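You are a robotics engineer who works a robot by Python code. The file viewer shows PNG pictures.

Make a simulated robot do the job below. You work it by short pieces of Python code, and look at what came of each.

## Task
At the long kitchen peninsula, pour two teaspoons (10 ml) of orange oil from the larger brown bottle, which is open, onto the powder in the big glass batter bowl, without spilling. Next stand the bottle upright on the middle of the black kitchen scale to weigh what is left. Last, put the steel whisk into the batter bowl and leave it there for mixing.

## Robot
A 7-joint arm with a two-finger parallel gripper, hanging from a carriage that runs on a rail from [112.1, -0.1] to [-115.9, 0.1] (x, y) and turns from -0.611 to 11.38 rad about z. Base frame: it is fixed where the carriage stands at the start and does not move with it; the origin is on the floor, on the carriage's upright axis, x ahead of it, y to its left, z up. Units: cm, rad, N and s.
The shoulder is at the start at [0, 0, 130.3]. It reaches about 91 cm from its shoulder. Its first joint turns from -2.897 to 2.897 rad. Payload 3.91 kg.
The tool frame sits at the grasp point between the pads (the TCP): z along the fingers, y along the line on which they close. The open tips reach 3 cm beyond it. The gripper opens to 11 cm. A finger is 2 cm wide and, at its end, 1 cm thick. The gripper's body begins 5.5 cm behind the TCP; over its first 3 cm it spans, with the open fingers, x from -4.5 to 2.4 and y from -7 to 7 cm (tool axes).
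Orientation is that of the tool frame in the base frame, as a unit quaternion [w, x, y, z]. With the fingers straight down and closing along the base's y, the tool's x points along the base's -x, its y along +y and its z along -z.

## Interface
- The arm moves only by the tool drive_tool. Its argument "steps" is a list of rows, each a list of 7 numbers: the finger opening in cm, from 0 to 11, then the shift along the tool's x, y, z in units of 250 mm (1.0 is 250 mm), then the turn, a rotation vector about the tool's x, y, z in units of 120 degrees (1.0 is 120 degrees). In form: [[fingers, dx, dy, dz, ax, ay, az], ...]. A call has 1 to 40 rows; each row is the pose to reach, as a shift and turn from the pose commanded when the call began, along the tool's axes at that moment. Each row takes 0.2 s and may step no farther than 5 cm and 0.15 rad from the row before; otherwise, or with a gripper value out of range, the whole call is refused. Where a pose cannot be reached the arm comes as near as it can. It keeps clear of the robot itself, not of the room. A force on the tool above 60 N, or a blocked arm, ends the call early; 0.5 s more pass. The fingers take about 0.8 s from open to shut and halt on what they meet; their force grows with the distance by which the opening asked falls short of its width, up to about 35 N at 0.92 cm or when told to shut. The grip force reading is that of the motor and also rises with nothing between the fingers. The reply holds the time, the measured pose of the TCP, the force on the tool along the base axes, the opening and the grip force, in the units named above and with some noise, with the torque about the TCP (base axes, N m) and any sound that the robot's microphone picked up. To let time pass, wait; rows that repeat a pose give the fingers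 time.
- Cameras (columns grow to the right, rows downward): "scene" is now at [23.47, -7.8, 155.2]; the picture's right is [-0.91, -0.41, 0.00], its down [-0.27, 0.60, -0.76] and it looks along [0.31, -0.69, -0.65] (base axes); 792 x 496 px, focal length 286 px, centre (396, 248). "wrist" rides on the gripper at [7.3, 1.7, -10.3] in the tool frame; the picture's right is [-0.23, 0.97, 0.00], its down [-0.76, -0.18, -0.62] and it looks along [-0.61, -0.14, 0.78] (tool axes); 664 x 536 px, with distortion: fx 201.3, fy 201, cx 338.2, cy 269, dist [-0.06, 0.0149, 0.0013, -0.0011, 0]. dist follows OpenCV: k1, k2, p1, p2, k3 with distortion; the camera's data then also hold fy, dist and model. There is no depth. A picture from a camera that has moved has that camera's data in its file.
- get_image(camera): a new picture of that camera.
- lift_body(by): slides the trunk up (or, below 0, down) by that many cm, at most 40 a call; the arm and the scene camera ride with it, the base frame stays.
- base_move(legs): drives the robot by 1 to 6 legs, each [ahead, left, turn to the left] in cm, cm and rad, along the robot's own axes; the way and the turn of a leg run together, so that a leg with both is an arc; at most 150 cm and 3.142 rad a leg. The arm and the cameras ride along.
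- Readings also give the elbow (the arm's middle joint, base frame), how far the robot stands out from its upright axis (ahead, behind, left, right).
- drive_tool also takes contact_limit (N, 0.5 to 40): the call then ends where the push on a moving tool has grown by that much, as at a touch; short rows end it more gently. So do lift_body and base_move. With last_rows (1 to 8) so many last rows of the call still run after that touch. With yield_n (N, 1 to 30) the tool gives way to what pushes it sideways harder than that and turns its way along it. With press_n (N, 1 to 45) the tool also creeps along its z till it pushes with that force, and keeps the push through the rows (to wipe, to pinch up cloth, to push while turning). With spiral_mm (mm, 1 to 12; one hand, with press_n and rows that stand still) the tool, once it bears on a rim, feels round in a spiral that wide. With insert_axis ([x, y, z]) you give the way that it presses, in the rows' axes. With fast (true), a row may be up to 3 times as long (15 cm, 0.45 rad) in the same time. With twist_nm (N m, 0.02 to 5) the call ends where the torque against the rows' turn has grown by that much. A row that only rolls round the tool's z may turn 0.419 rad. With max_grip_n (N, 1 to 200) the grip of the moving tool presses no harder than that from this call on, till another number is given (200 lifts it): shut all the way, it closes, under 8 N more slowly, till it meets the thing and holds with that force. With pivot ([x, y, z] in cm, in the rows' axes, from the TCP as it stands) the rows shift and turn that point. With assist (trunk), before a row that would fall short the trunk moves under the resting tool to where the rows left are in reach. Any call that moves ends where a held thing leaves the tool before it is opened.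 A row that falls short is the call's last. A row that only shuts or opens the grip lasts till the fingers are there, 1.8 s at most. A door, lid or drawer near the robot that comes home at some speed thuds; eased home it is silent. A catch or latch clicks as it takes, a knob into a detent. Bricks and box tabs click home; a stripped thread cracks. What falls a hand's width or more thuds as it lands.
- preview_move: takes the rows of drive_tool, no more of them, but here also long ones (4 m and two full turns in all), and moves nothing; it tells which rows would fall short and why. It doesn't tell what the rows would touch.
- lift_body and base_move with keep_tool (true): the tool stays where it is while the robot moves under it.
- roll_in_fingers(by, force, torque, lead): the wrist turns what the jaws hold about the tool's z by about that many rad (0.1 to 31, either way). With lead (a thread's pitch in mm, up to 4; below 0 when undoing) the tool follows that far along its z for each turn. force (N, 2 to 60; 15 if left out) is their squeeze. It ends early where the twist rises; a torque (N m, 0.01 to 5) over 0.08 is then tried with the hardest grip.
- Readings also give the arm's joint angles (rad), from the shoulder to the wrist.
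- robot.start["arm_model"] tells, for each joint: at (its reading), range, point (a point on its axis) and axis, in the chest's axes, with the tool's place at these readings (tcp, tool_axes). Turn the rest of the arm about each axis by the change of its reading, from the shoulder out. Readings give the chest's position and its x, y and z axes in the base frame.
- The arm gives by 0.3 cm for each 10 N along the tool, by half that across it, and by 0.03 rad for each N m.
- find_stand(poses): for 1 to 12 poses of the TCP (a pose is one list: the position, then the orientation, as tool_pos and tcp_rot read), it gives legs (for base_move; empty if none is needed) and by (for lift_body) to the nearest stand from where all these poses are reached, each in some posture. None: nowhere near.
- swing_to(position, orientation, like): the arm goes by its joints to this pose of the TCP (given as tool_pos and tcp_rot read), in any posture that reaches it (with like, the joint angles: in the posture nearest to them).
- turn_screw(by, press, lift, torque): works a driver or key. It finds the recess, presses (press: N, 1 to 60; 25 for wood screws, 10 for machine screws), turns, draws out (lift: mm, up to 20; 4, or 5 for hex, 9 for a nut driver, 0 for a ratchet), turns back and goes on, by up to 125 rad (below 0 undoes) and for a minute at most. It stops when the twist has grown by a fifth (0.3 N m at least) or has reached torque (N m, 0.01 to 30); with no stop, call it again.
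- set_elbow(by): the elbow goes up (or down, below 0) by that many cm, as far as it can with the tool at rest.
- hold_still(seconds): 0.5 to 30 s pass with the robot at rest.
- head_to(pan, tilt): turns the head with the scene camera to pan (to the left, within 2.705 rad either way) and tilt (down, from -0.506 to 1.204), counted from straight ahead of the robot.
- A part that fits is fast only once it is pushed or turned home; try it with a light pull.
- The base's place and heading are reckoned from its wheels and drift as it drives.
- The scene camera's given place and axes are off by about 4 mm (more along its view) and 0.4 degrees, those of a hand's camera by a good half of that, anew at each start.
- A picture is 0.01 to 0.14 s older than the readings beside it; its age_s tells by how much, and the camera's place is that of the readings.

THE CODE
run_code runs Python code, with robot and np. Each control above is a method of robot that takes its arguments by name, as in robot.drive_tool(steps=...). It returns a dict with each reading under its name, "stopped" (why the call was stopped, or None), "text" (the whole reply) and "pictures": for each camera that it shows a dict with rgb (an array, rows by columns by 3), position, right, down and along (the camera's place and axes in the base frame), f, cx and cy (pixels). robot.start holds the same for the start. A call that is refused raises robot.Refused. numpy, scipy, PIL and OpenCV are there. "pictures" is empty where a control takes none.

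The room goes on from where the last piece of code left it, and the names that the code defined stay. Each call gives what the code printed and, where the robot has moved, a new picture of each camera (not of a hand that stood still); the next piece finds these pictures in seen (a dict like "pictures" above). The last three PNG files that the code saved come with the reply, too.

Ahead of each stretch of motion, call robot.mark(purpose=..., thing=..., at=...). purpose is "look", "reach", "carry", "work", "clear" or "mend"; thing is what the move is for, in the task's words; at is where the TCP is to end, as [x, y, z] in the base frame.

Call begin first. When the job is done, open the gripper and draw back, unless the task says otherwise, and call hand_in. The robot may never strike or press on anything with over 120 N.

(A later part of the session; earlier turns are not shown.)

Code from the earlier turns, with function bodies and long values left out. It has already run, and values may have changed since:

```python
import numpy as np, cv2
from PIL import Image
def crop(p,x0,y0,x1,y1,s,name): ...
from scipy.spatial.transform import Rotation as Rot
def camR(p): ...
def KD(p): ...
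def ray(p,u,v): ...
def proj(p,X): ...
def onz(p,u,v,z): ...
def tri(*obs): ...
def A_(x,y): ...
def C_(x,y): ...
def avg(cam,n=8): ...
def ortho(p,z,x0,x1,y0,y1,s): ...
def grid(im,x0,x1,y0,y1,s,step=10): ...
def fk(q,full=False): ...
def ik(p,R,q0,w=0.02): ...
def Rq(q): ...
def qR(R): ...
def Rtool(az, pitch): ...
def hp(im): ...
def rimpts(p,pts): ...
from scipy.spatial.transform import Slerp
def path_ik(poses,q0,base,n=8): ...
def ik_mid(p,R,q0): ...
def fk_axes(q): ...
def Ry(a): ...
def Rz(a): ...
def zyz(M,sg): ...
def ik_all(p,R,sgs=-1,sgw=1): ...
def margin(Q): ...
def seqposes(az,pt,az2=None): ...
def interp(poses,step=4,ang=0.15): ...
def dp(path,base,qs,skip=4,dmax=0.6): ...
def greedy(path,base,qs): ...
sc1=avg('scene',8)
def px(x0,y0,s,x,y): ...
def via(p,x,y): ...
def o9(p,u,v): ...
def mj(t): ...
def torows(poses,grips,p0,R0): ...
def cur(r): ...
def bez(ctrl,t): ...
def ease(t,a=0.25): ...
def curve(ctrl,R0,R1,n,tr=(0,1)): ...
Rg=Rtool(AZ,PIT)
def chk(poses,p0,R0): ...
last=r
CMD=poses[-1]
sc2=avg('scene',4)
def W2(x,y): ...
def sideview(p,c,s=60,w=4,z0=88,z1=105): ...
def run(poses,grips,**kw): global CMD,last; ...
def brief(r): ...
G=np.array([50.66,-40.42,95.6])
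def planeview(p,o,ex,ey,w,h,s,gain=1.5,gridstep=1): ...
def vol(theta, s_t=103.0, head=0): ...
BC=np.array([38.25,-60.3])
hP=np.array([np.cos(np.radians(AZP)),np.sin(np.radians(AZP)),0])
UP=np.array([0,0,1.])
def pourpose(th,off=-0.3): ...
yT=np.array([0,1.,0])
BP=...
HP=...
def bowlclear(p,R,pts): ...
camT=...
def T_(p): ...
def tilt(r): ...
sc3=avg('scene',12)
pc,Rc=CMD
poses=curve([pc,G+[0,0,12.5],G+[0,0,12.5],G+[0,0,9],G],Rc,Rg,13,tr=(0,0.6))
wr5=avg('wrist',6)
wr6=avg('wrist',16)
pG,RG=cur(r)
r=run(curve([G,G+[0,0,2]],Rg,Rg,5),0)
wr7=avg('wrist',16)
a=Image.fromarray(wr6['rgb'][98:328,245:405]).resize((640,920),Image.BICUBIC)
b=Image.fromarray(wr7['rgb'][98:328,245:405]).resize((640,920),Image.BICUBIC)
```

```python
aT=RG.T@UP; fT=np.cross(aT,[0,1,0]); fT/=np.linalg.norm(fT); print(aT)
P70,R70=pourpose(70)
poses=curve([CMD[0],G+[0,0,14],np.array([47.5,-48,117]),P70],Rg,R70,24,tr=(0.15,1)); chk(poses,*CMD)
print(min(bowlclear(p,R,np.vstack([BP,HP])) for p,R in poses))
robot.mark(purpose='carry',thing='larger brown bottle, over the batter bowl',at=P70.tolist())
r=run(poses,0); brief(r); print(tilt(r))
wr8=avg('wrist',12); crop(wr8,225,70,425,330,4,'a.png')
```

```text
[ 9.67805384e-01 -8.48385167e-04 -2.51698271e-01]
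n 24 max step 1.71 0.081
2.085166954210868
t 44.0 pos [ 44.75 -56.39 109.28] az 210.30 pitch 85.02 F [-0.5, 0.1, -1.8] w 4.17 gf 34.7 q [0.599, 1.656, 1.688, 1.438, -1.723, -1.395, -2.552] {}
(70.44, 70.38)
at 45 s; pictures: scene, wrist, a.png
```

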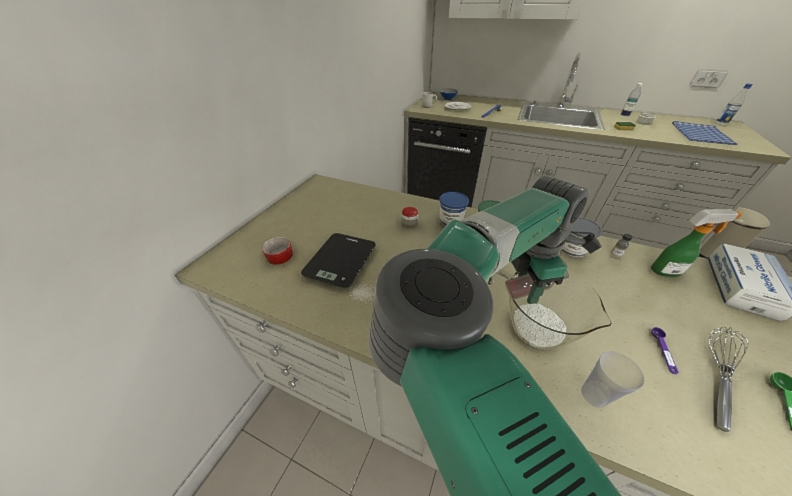

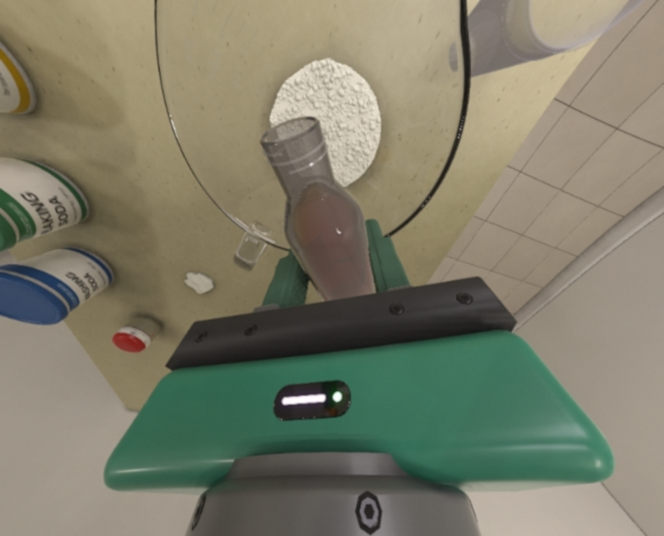

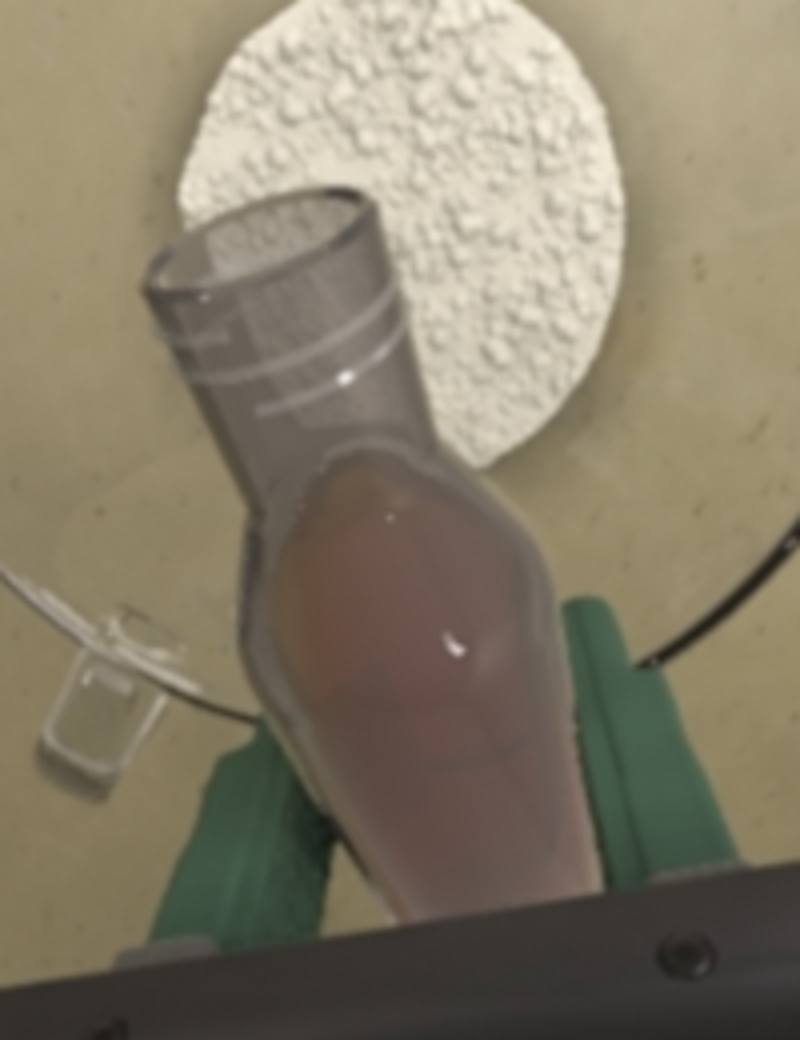

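```python
def tiltpath(t0,t1,n): return [pourpose(t0+(t1-t0)*float(ease(t))) for t in np.linspace(0,1,n+1)[1:]]
robot.mark(purpose='work',thing='pour 10 ml of orange oil onto the powder',at=pourpose(81)[0].tolist())
r=run(tiltpath(70,74.6,6),0); TH=74.6; brief(r); print(tilt(r))
wr9=avg('wrist',12); r9=r
def neck(p,gain=1.7,gs=1): return planeview(T_(p),aT*5.5+fT*0.9,yT,aT,2.2,3.5,110,gain,gs)
Image.fromarray(np.hstack([neck(wr7),neck(wr8),neck(wr9)])).save('a.png')
p,R=cur(r); lip=p+R@(aT*7.5+fT*1.0); print('lip',lip)
Image.fromarray(planeview(wr9,np.r_[lip[:2],93.8],np.cross(hP,UP),hP,10,10,40,1.0,2)).save('b.png')
```

```text
t 45.9 pos [ 44.64 -56.3  108.98] az 210.38 pitch 89.20 F [0.1, -1.0, -1.8] w 4.17 gf 35.0 q [0.63, 1.672, 1.716, 1.424, -1.702, -1.431, -2.573] {}
(74.62, 74.57)
lip [ 38.17681151 -60.09816887 110.00523547]
at 47 s; pictures: scene, wrist, a.png, b.png
```

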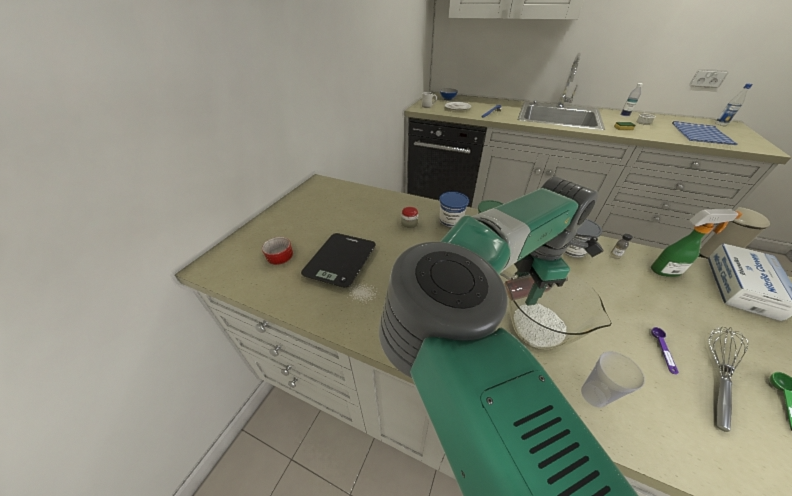

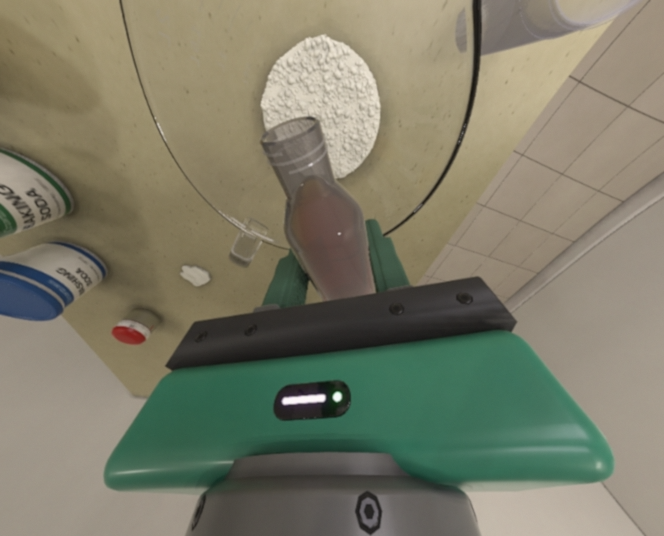

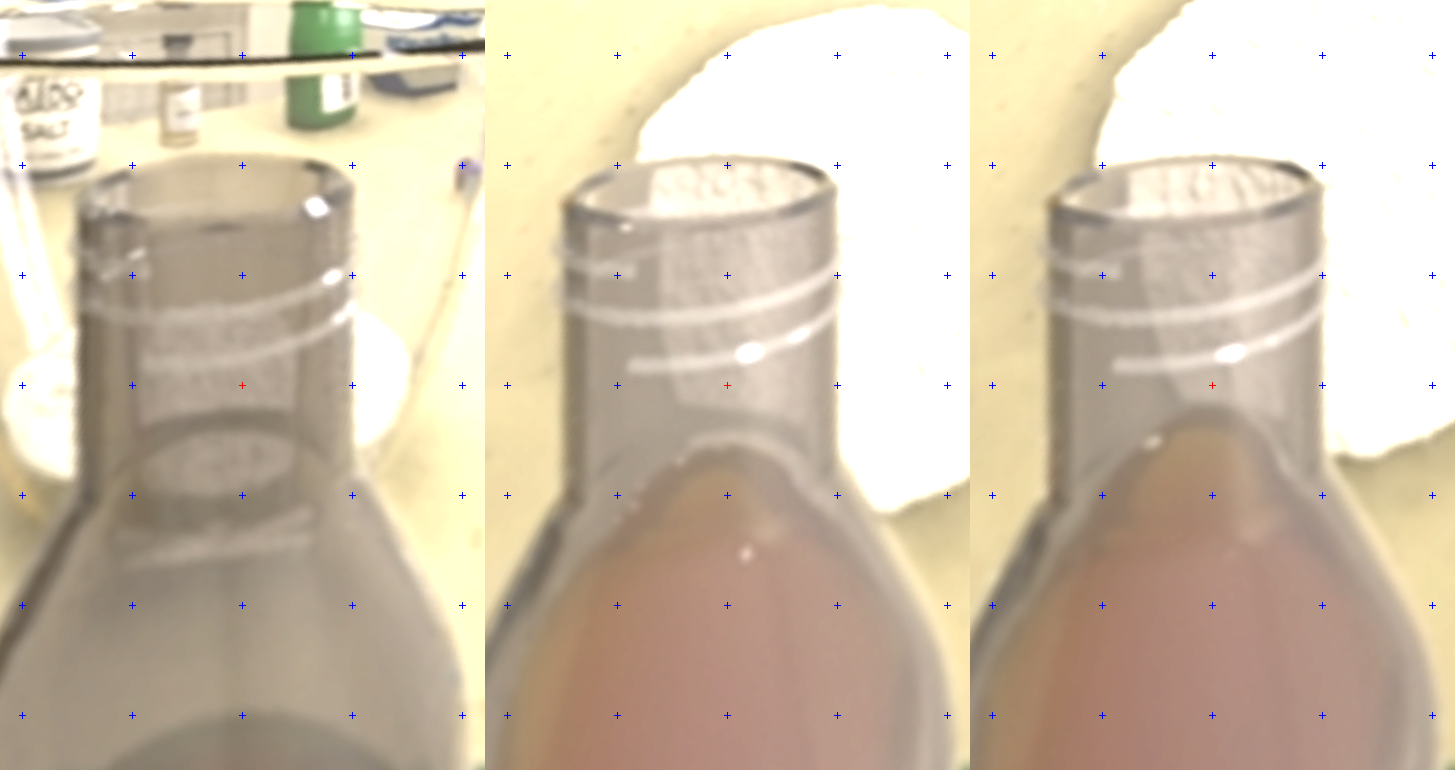

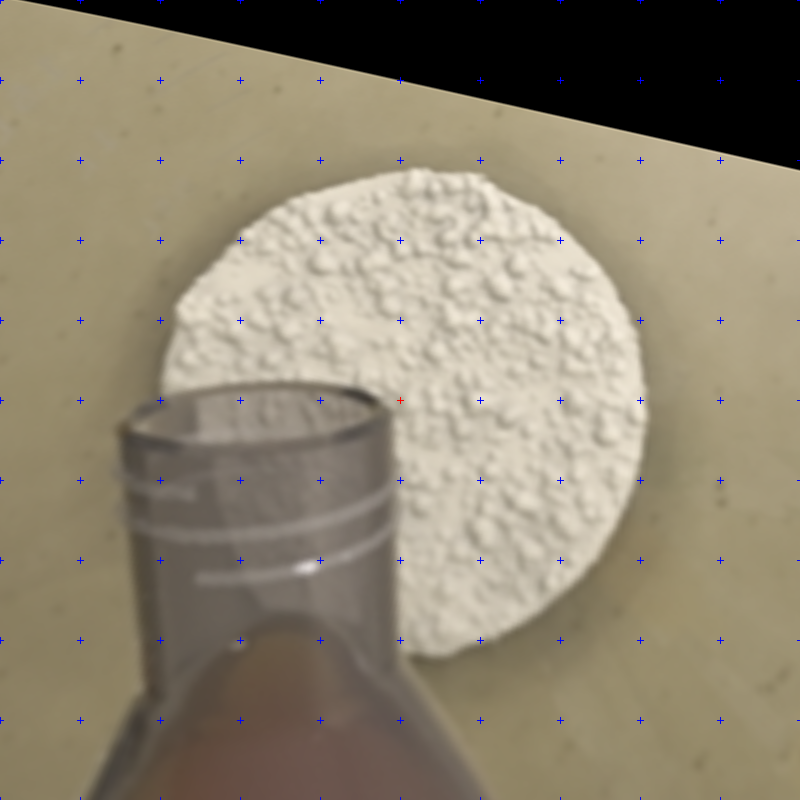

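```python
r=run(tiltpath(TH,77.5,5),0); TH=77.5; brief(r); print(tilt(r))
wr10=avg('wrist',12); r10=r
Image.fromarray(np.hstack([neck(wr9),neck(wr10)])).save('a.png')
print(vol(70.4,100.4),vol(74.6,100.8),[ (s,round(vol(tilt(r)[0],95.5+s),1)) for s in(5.5,6,6.5,7,7.5)])
```

```text
t 47.9 pos [ 44.73 -56.42 108.93] az 210.17 pitch 92.12 F [-0.7, 0.0, -2.4] w 4.17 gf 34.4 q [0.663, 1.681, 1.733, 1.4, -1.691, -1.466, -2.576] {}
(77.54, 77.64)
70.02761535532115 63.865121746710926 [(5.5, np.float64(57.0)), (6, np.float64(60.5)), (6.5, np.float64(64.0)), (7, np.float64(67.6)), (7.5, np.float64(71.2))]
at 48 s; pictures: scene, wrist, a.png
```

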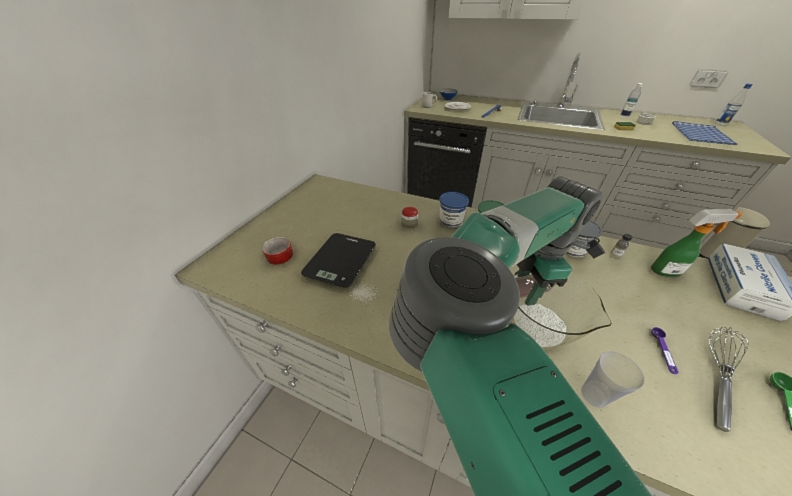

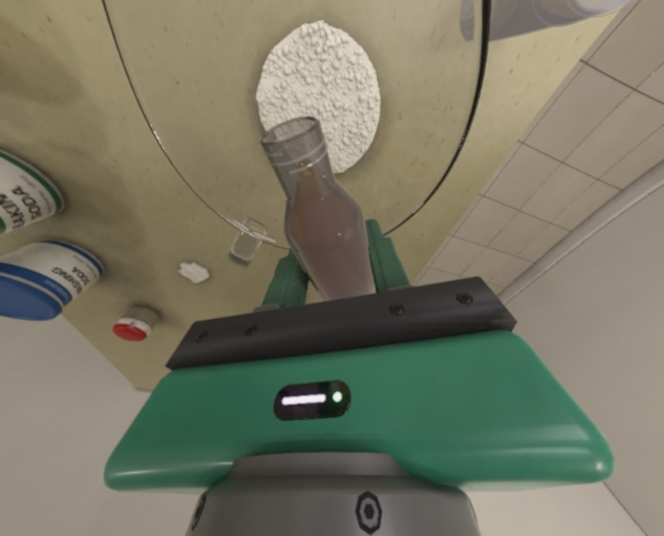

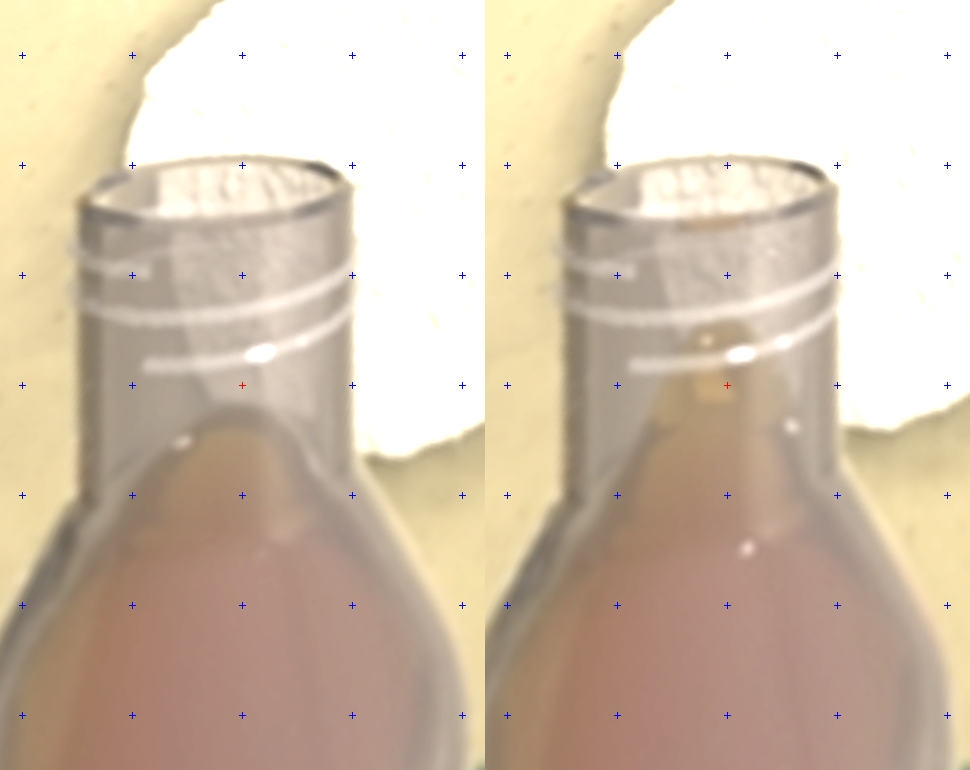

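```python
r=run(tiltpath(TH,79.5,4),0); TH=79.5; brief(r); print(tilt(r))
wr11=avg('wrist',8); r11=r
Image.fromarray(np.hstack([neck(wr10,1.3),neck(wr11,1.3)])).save('a.png')
print([ (s,round(vol(tilt(r)[0],95.5+s),1)) for s in(5.5,6,6.5,7,7.5)])
```

```text
t 49.7 pos [ 44.81 -56.61 108.69] az 210.27 pitch 94.42 F [-0.6, 1.0, -1.1] w 4.17 gf 34.9 q [0.688, 1.693, 1.763, 1.386, -1.686, -1.475, -2.585] {}
(79.84, 80.03)
[(5.5, np.float64(50.0)), (6, np.float64(52.9)), (6.5, np.float64(55.9)), (7, np.float64(58.9)), (7.5, np.float64(61.9))]
at 52 s; pictures: scene, wrist, a.png
```

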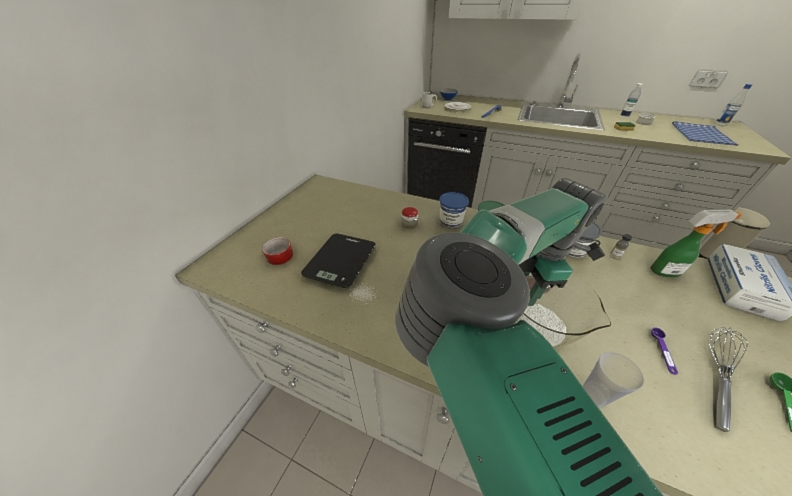

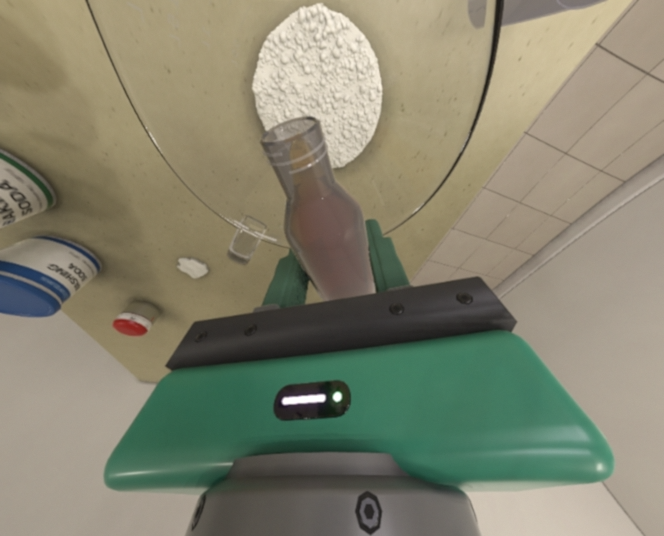

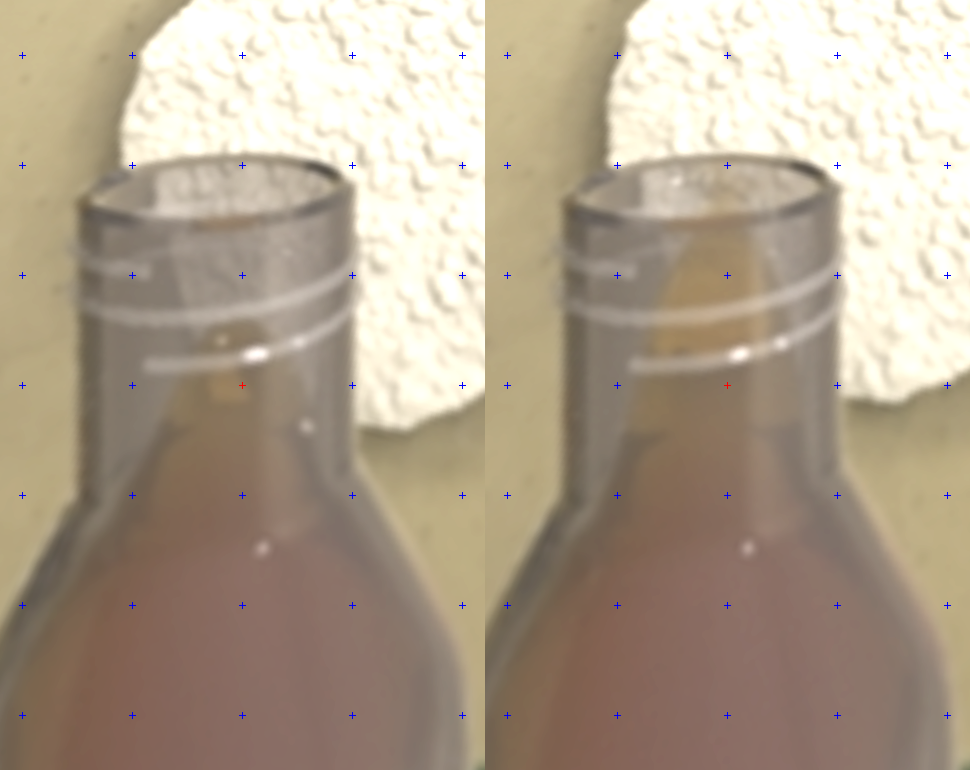

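```python
r=run(tiltpath(TH,82.3,4),0); TH=82.3; brief(r); print(tilt(r))
frames=[(r['clock'],r['pictures']['wrist'])] if 'wrist' in r['pictures'] else []
for i in range(5):
    r=robot.hold_still(seconds=0.7); g=robot.get_image(camera='wrist'); frames.append((r['clock'],g['pictures']['wrist'])); print(r['clock'],tilt(r),[l for l in r['text'].split('\n') if 'sound' in l or 'hear' in l])
Image.fromarray(np.hstack([cv2.resize(p['rgb'][0:220,250:380],None,fx=2,fy=2,interpolation=cv2.INTER_CUBIC) for t,p in frames])).save('a.png')
Image.fromarray(np.hstack([neck(p,1.3)[:550] for t,p in (frames[0],frames[2],frames[-1])])).save('b.png')
```

```text
t 54.8 pos [ 44.93 -56.4  108.38] az 210.19 pitch 97.26 F [-0.6, -0.1, -1.6] w 4.17 gf 35.0 q [0.709, 1.698, 1.778, 1.374, -1.674, -1.501, -2.592] {}
(82.68, 82.53)
55.8 (82.68, 82.52) []
56.9 (82.68, 82.52) []
58.2 (82.68, 82.62) []
59.4 (82.68, 82.62) []
60.6 (82.68, 82.52) []
at 61 s; pictures: scene, wrist, a.png, b.png
```

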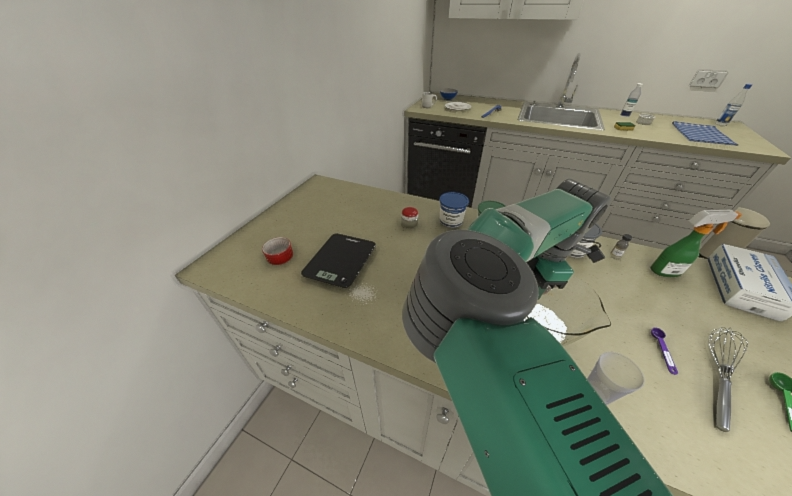

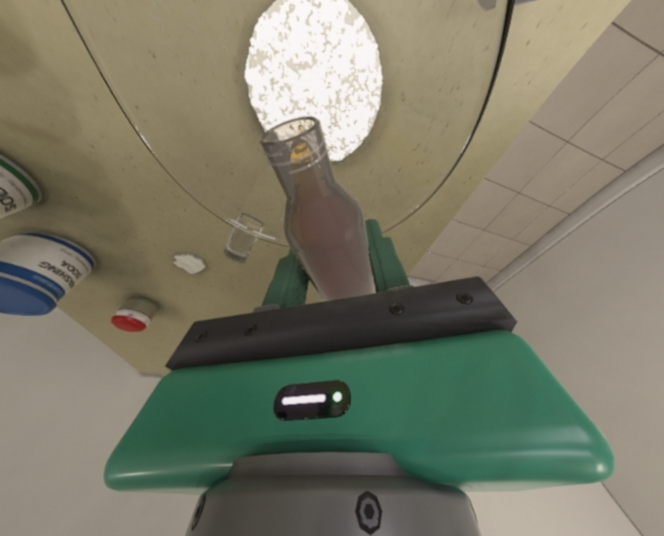

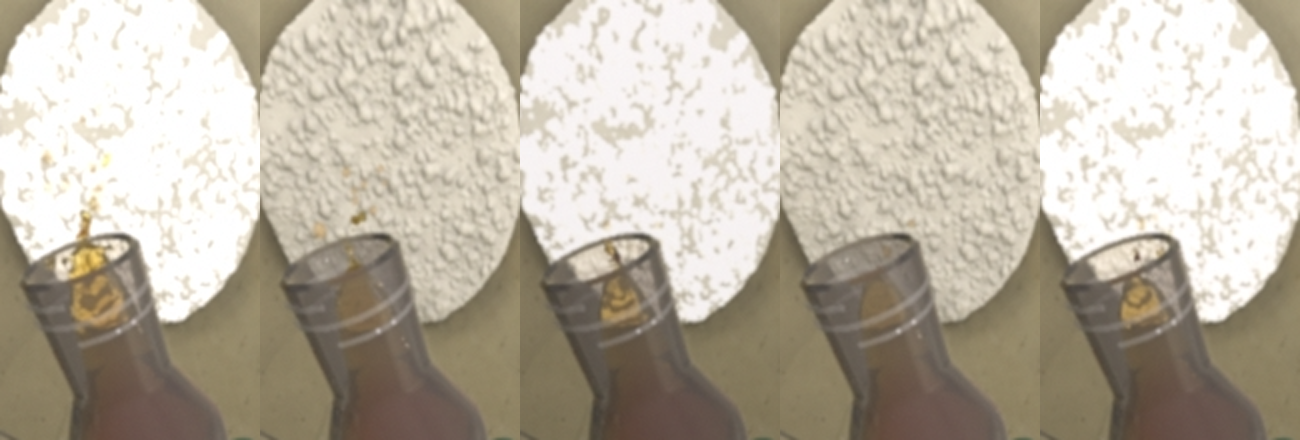

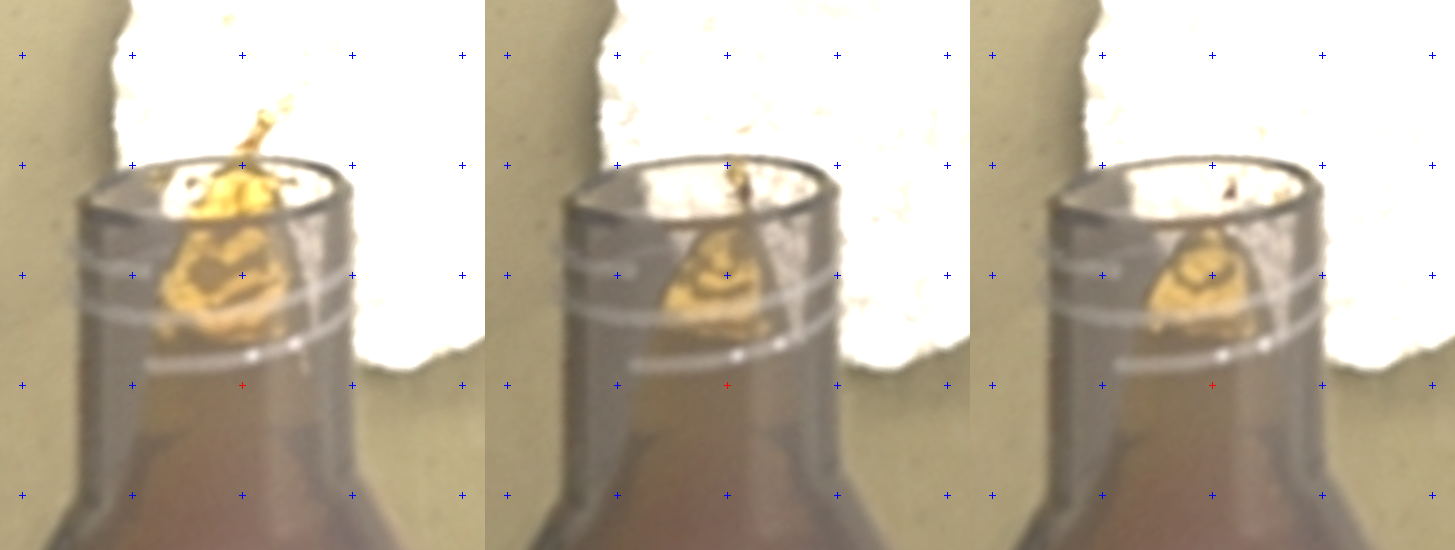

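```python
r=run(tiltpath(TH,80.0,3),0); TH=80.0; brief(r); print(tilt(r))
wr12=avg('wrist',6); r12=r
Image.fromarray(np.hstack([neck(wr10,1.3),neck(wr11,1.3),neck(wr12,1.3)])).save('a.png')
print([ (s,round(vol(np.mean(tilt(r)),95.5+s),1)) for s in(5,5.5,6,6.5,7,7.5)])
for z in(92.5,93):
    C=np.array([onz(sc1,*proj(sc1,[x,y,91])[0],z) for x,y in[(109.0,-74.9),(91.8,-76.2),(90.0,-53.9),(107.4,-52.8)]]); print(C.round(1).tolist(),C.mean(0))
```

```text
t 65.0 pos [ 44.82 -56.35 108.63] az 210.31 pitch 94.85 F [-0.2, 0.6, -1.9] w 4.16 gf 34.9 q [0.689, 1.689, 1.758, 1.382, -1.684, -1.487, -2.583] {}
(80.27, 80.32)
[(5, np.float64(45.8)), (5.5, np.float64(48.6)), (6, np.float64(51.4)), (6.5, np.float64(54.2)), (7, np.float64(57.1)), (7.5, np.float64(60.0))]
[[107.7, -73.3, 92.5], [90.9, -74.6, 92.5], [89.2, -52.8, 92.5], [106.2, -51.8, 92.5]] [ 98.49388428 -63.13290357  92.5       ]
[[107.3, -72.8, 93.0], [90.6, -74.1, 93.0], [88.9, -52.5, 93.0], [105.7, -51.4, 93.0]] [ 98.14193943 -62.69252954  93.        ]
at 67 s; pictures: scene, wrist, a.png
```

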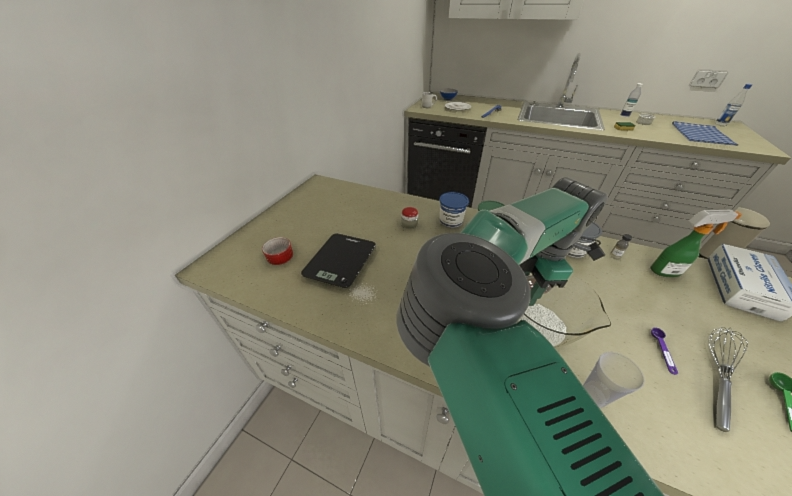

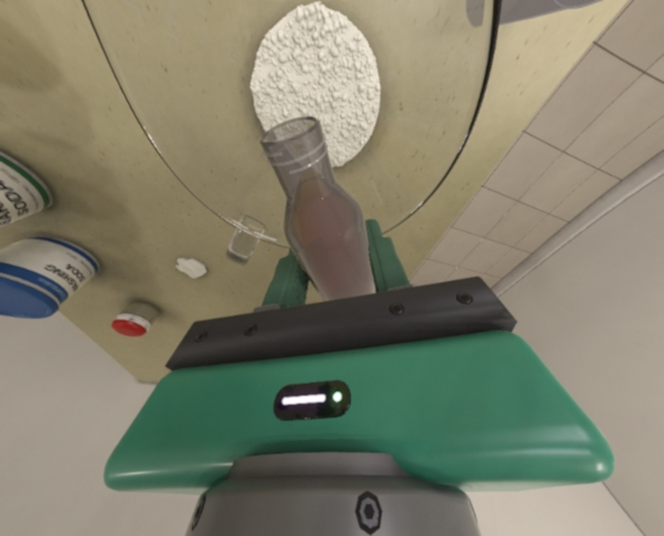

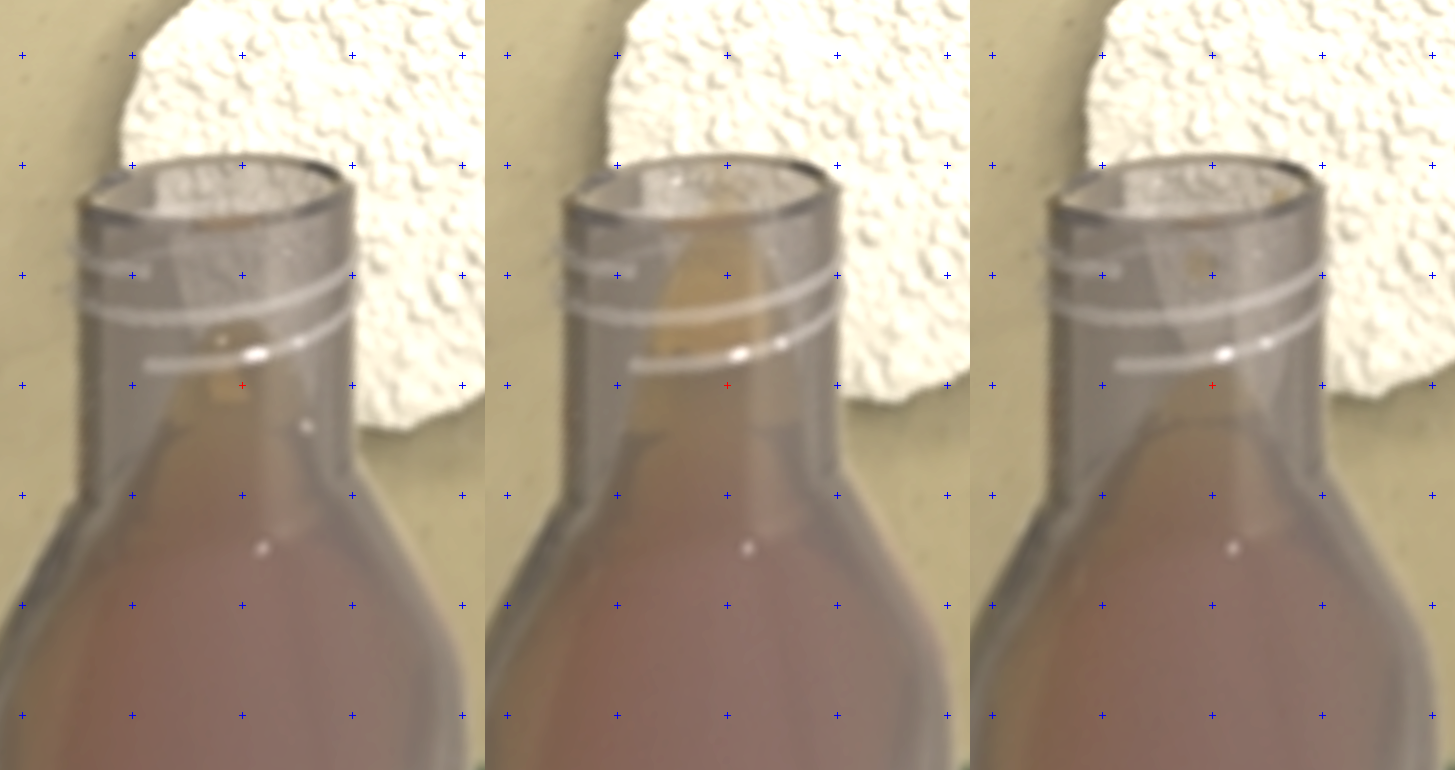

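```python
qn=np.array(last['joint angles'])
SC=np.array([98.1,-62.4]); 
for bx,az in[(55,-80),(60,-90),(60,-80),(65,-90),(65,-100),(70,-100)]:
    base0=np.array([31,0,130.3]); dx=bx-31
    Rc=Rtool(-115,14.8); Pc=np.array([57,-54,111.])
    path=interp([CMD,pourpose(50),(Pc,Rc)],3,0.1); qq=greedy(path,base0,qn)
    Rs=Rtool(az,14.8); Ps=np.r_[SC,97.5]
    path=interp([(Pc+[dx,0,0],Rc),(Ps+[0,0,5],Rs),(Ps,Rs),(Ps-9*Rs[:,2]+[0,0,2],Rs)],3,0.1); q2=greedy(path,base0+[dx,0,0],qq[-1])
    print(bx,az,margin(qq).min().round(2),qq[-1].round(2),None if q2 is None else (margin(q2).min().round(2),q2[-4].round(2),(fk(q2[-4],True)[2][3]+base0+[dx,0,0]).round(0)))
```

```text
55 -80 0.43 [-0.03  0.89  1.3   1.7  -1.69 -0.76 -2.36] (np.float64(0.27), array([ 0.23,  0.79,  1.12,  1.17, -1.29, -0.32, -2.53]), array([ 80.,  -9., 106.]))
60 -90 0.43 [-0.03  0.89  1.3   1.7  -1.69 -0.76 -2.36] (np.float64(0.54), array([ 0.2 ,  0.77,  1.16,  1.23, -1.54, -0.43, -2.26]), array([ 85.,  -9., 106.]))
60 -80 0.43 [-0.03  0.89  1.3   1.7  -1.69 -0.76 -2.36] (np.float64(0.03), array([ 0.17,  0.74,  1.23,  1.34, -0.88, -0.32, -2.95]), array([ 84.,  -8., 105.]))
65 -90 0.43 [-0.03  0.89  1.3   1.7  -1.69 -0.76 -2.36] (np.float64(0.26), array([ 0.15,  0.72,  1.26,  1.39, -1.24, -0.38, -2.56]), array([ 89.,  -7., 104.]))
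65 -100 0.43 [-0.03  0.89  1.3   1.7  -1.69 -0.76 -2.36] (np.float64(0.66), array([ 0.2 ,  0.76,  1.17,  1.26, -1.69, -0.55, -2.09]), array([ 89.,  -8., 106.]))
70 -100 0.43 [-0.03  0.89  1.3   1.7  -1.69 -0.76 -2.36] (np.float64(0.52), array([ 0.15,  0.72,  1.27,  1.41, -1.49, -0.48, -2.3 ]), array([ 93.,  -7., 104.]))
at 67 s; pictures: none, as the robot has not moved
```

```python
Rc=Rtool(-115,14.7); Pc=np.array([57,-54,111.])
n=18; sl=Slerp([0,1],Rot.from_matrix([CMD[1],Rc])); poses=[]
for t in np.linspace(0,1,n+1)[1:]:
    e=float(ease(t)); poses.append((bez([CMD[0],CMD[0]+[-1,-0.5,3],CMD[0]+[-1,-0.5,4],Pc],e),sl(e).as_matrix()))
chk(poses,*CMD); print([round(float(bowlclear(p,R,np.vstack([BP,HP]))),1) for p,R in poses])
print([(round(float(np.degrees(np.arccos((R@aT)[2])))),round(float(np.hypot(*((p+R@(aT*7.5+fT))[:2]-BC))),1)) for p,R in poses])
robot.mark(purpose='carry',thing='larger brown bottle, to the kitchen scale',at=[98.1,-62.4,97.4])
r=run(poses,0); brief(r); print(tilt(r))
wr13=avg('wrist',16); r13=r
cT=camT['position']; dT=-(cT-aT*(cT@aT)); D_=np.linalg.norm(dT); dT/=D_; rT=np.cross(dT,aT); print(D_,cT@aT)
def lev(p,s): return planeview(T_(p),aT*s,rT,dT,3,3,100,2)
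Image.fromarray(np.hstack([lev(wr7,1.5),lev(wr13,1.5),lev(wr13,0.65)])).save('a.png')
```

```text
n 18 max step 2.03 0.112
[1.8, 2.0, 2.3, 2.3, 2.2, 2.3, 2.3, 2.4, 2.5, 2.5, 2.5, 2.8, 3.5, 4.6, 5.9, 6.8, 7.4, 7.6]
[(80, 0.0), (78, 0.1), (75, 0.3), (70, 0.5), (64, 0.7), (59, 0.9), (53, 1.4), (47, 2.1), (41, 3.1), (35, 4.5), (29, 6.1), (23, 8.1), (17, 10.5), (11, 13.2), (6, 15.6), (3, 17.5), (1, 18.7), (0, 19.1)]
t 71.4 pos [ 57.1  -53.65 111.01] az 245.22 pitch 14.55 F [-0.1, 0.3, -1.4] w 4.16 gf 34.8 q [-0.072, 0.998, 1.428, 1.709, -1.815, -0.641, -2.327] {}
(0.19, 0.24)
8.28766421796651 9.656656865097673
at 72 s; pictures: scene, wrist, a.png
```

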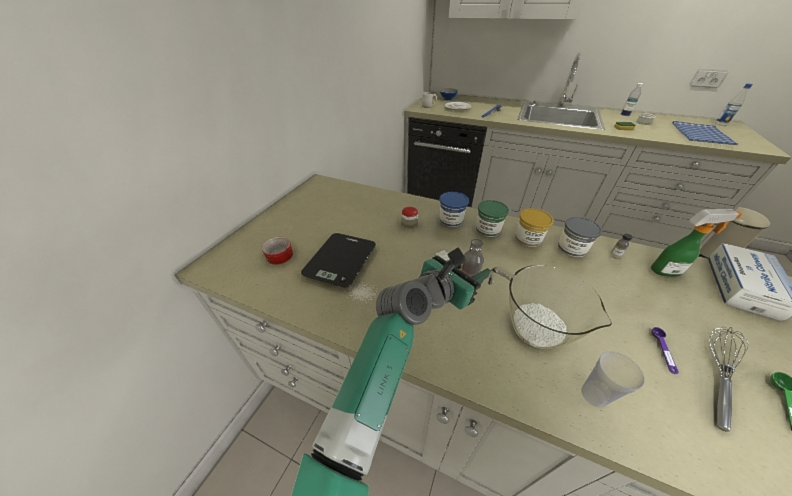

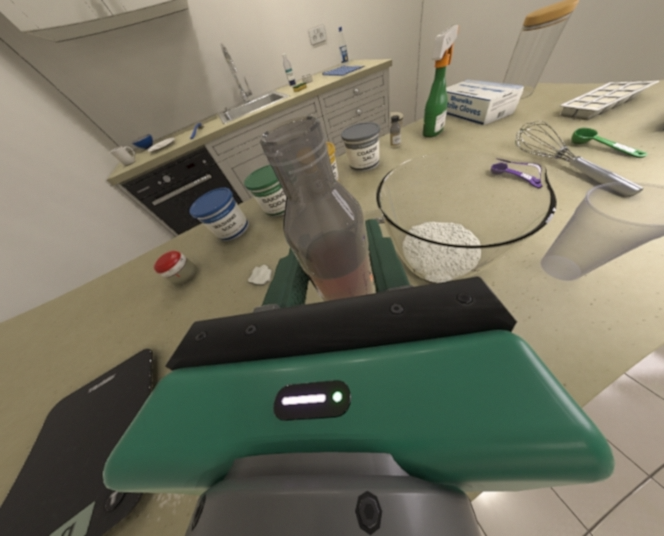

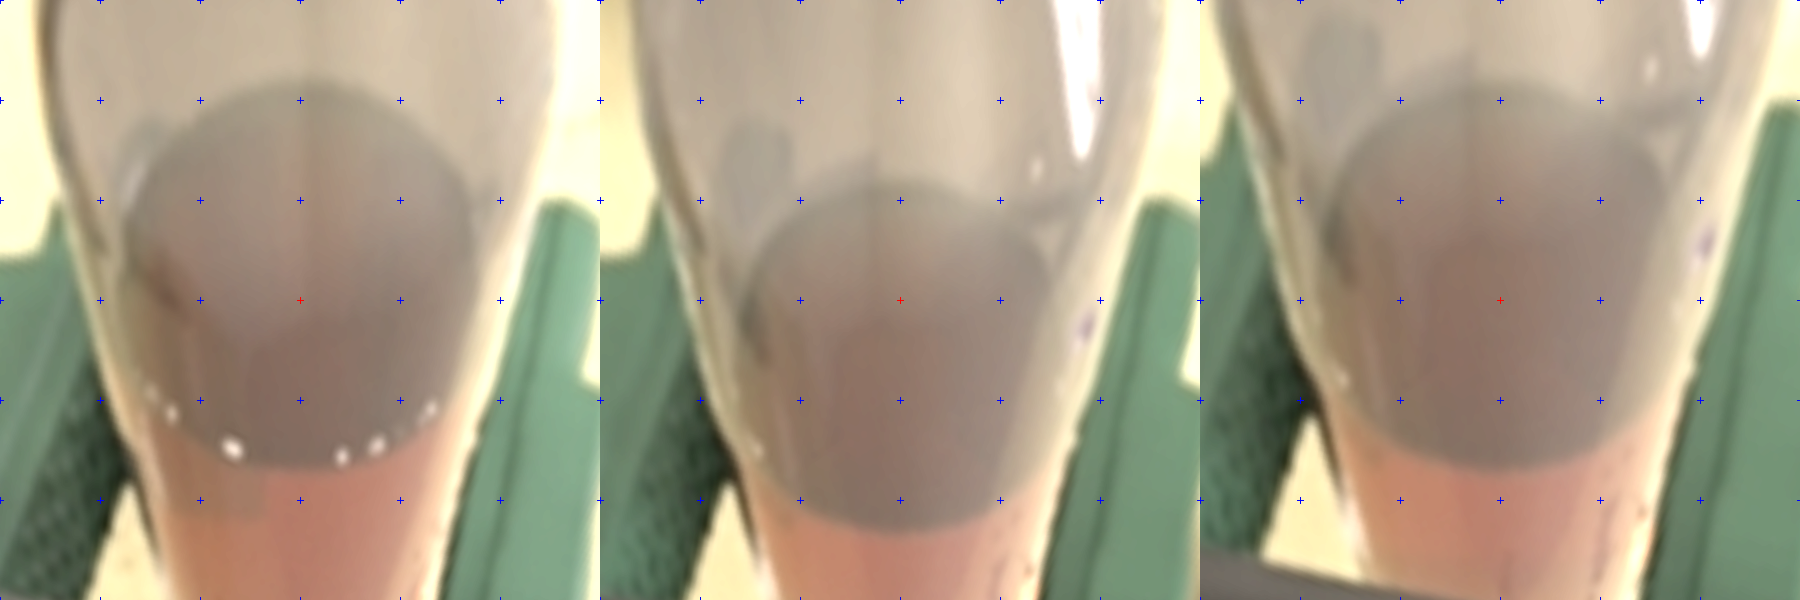

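```python
robot.mark(purpose='carry',thing='larger brown bottle, to the kitchen scale',at=[98.1,-62.4,97.4])
r=robot.base_move(legs=[[31,0,0]]); last=r; brief(r); print(r['stopped'],r['robot x, y, heading'],r['chest position']); CMD=cur(r)
sc4=avg('scene',6); wr14=avg('wrist',6)
Image.fromarray(np.hstack([grid(ortho(p,92.8,85,112,-78,-47,18),85,112,-78,-47,18,5) for p in(sc1,sc4,wr14)])).save('a.png')
```

```text
t 74.6 pos [ 87.96 -53.77 110.93] az 245.15 pitch 14.74 F [-0.8, -0.8, -1.3] w 4.16 gf 35.0 q [-0.07, 0.998, 1.429, 1.709, -1.813, -0.641, -2.328] {}
None [61.52, 0.07, -0.006] [61.99, 0.04, 130.35]
at 75 s; pictures: scene, wrist, a.png
```

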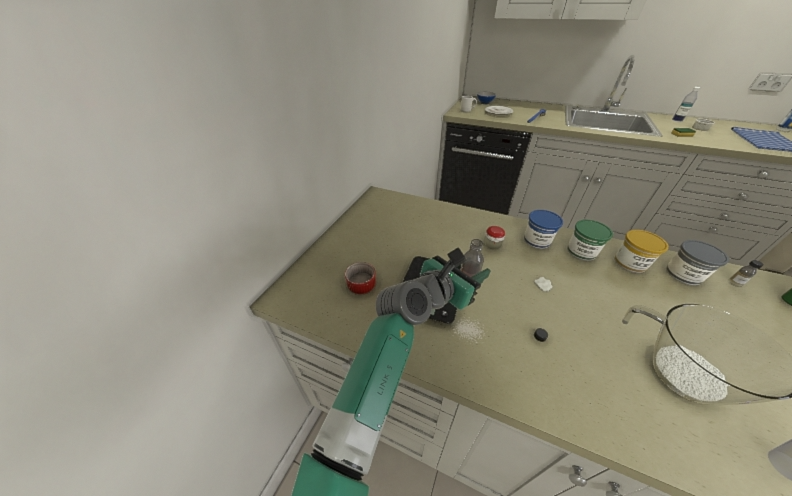

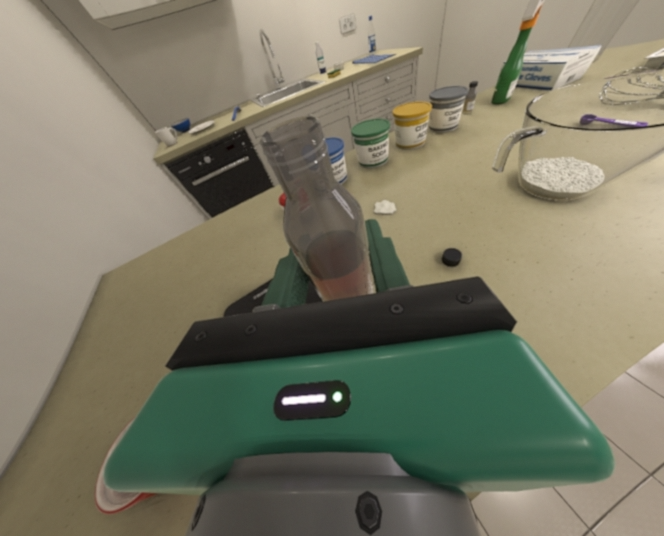

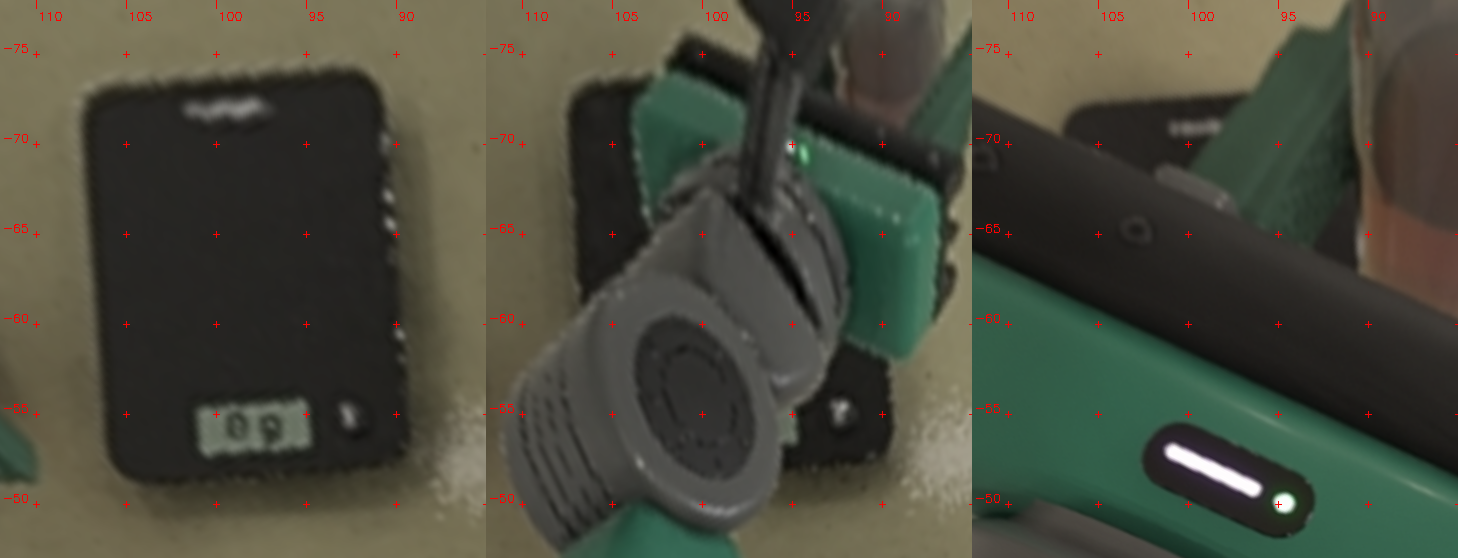

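```python
Rs=Rtool(-100,14.65); SCp=np.array([98.2,-62.3,0])
poses=curve([CMD[0],SCp+[0,0,108],SCp+[0,0,98.5]],CMD[1],Rs,11,tr=(0,0.8)); chk(poses,*CMD)
robot.mark(purpose='carry',thing='larger brown bottle, onto the middle of the scale',at=[98.2,-62.3,97.3])
r=run(poses,0); brief(r); print(tilt(r))
if not r['stopped']:
    poses=[(SCp+[0,0,z],Rs) for z in np.arange(98.3,96.55,-0.2)]
    r=run(poses,0,contact_limit=2.5); brief(r); print(tilt(r)); print(r['text'])
```

```text
n 11 max step 2.65 0.039
t 77.0 pos [ 98.17 -62.39  98.49] az 259.85 pitch 14.63 F [0.3, -0.4, -1.0] w 4.16 gf 34.9 q [0.298, 0.86, 1.15, 1.054, -1.932, -0.56, -1.895] {}
(0.31, 0.3)
STOPPED stopped in row 8: the force on the tool changed by as much as was asked; the commanded pose now lies on the row's line, as far along as the tool got
t 79.2 pos [ 98.17 -62.32  97.41] az 259.61 pitch 14.87 F [-0.9, 0.9, 0.2] w 4.16 gf 35.3 q [0.314, 0.843, 1.127, 1.026, -1.943, -0.569, -1.854] {}
(0.39, 0.34)
clock: 79.2
tool_pos: [98.17, -62.32, 97.41]
tcp_rot: [-0.469, -0.508, 0.608, -0.389]
force: [-0.9, 0.9, 0.2]
torque: [-0.01, -0.02, 0.01]
width: 4.16
grasp_force: 35.3
joint angles: [0.314, 0.843, 1.127, 1.026, -1.943, -0.569, -1.854]
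elbow: [87.28, -11.93, 107.83]
joints allow a turn about the tool's z of: [4.887, -1.571]
trunk travel left (down, up): [-22.5, 35.5]
robot x, y, heading: [62.17, -0.24, -0.005]
stands out: [45.4, 9.6, 9.4, 65.8]
chest position: [62.01, -0.06, 130.25]
chest axes: [[1.0, -0.0042, 0.0], [0.0042, 1.0, 0.0], [0.0, 0.0, 1.0]]
head pan, tilt: [-1.152, 0.712]
stopped in row 8: the force on the tool changed by as much as was asked; the commanded pose now lies on the row's line, as far along as the tool got
at 79 s; pictures: scene, wrist
```

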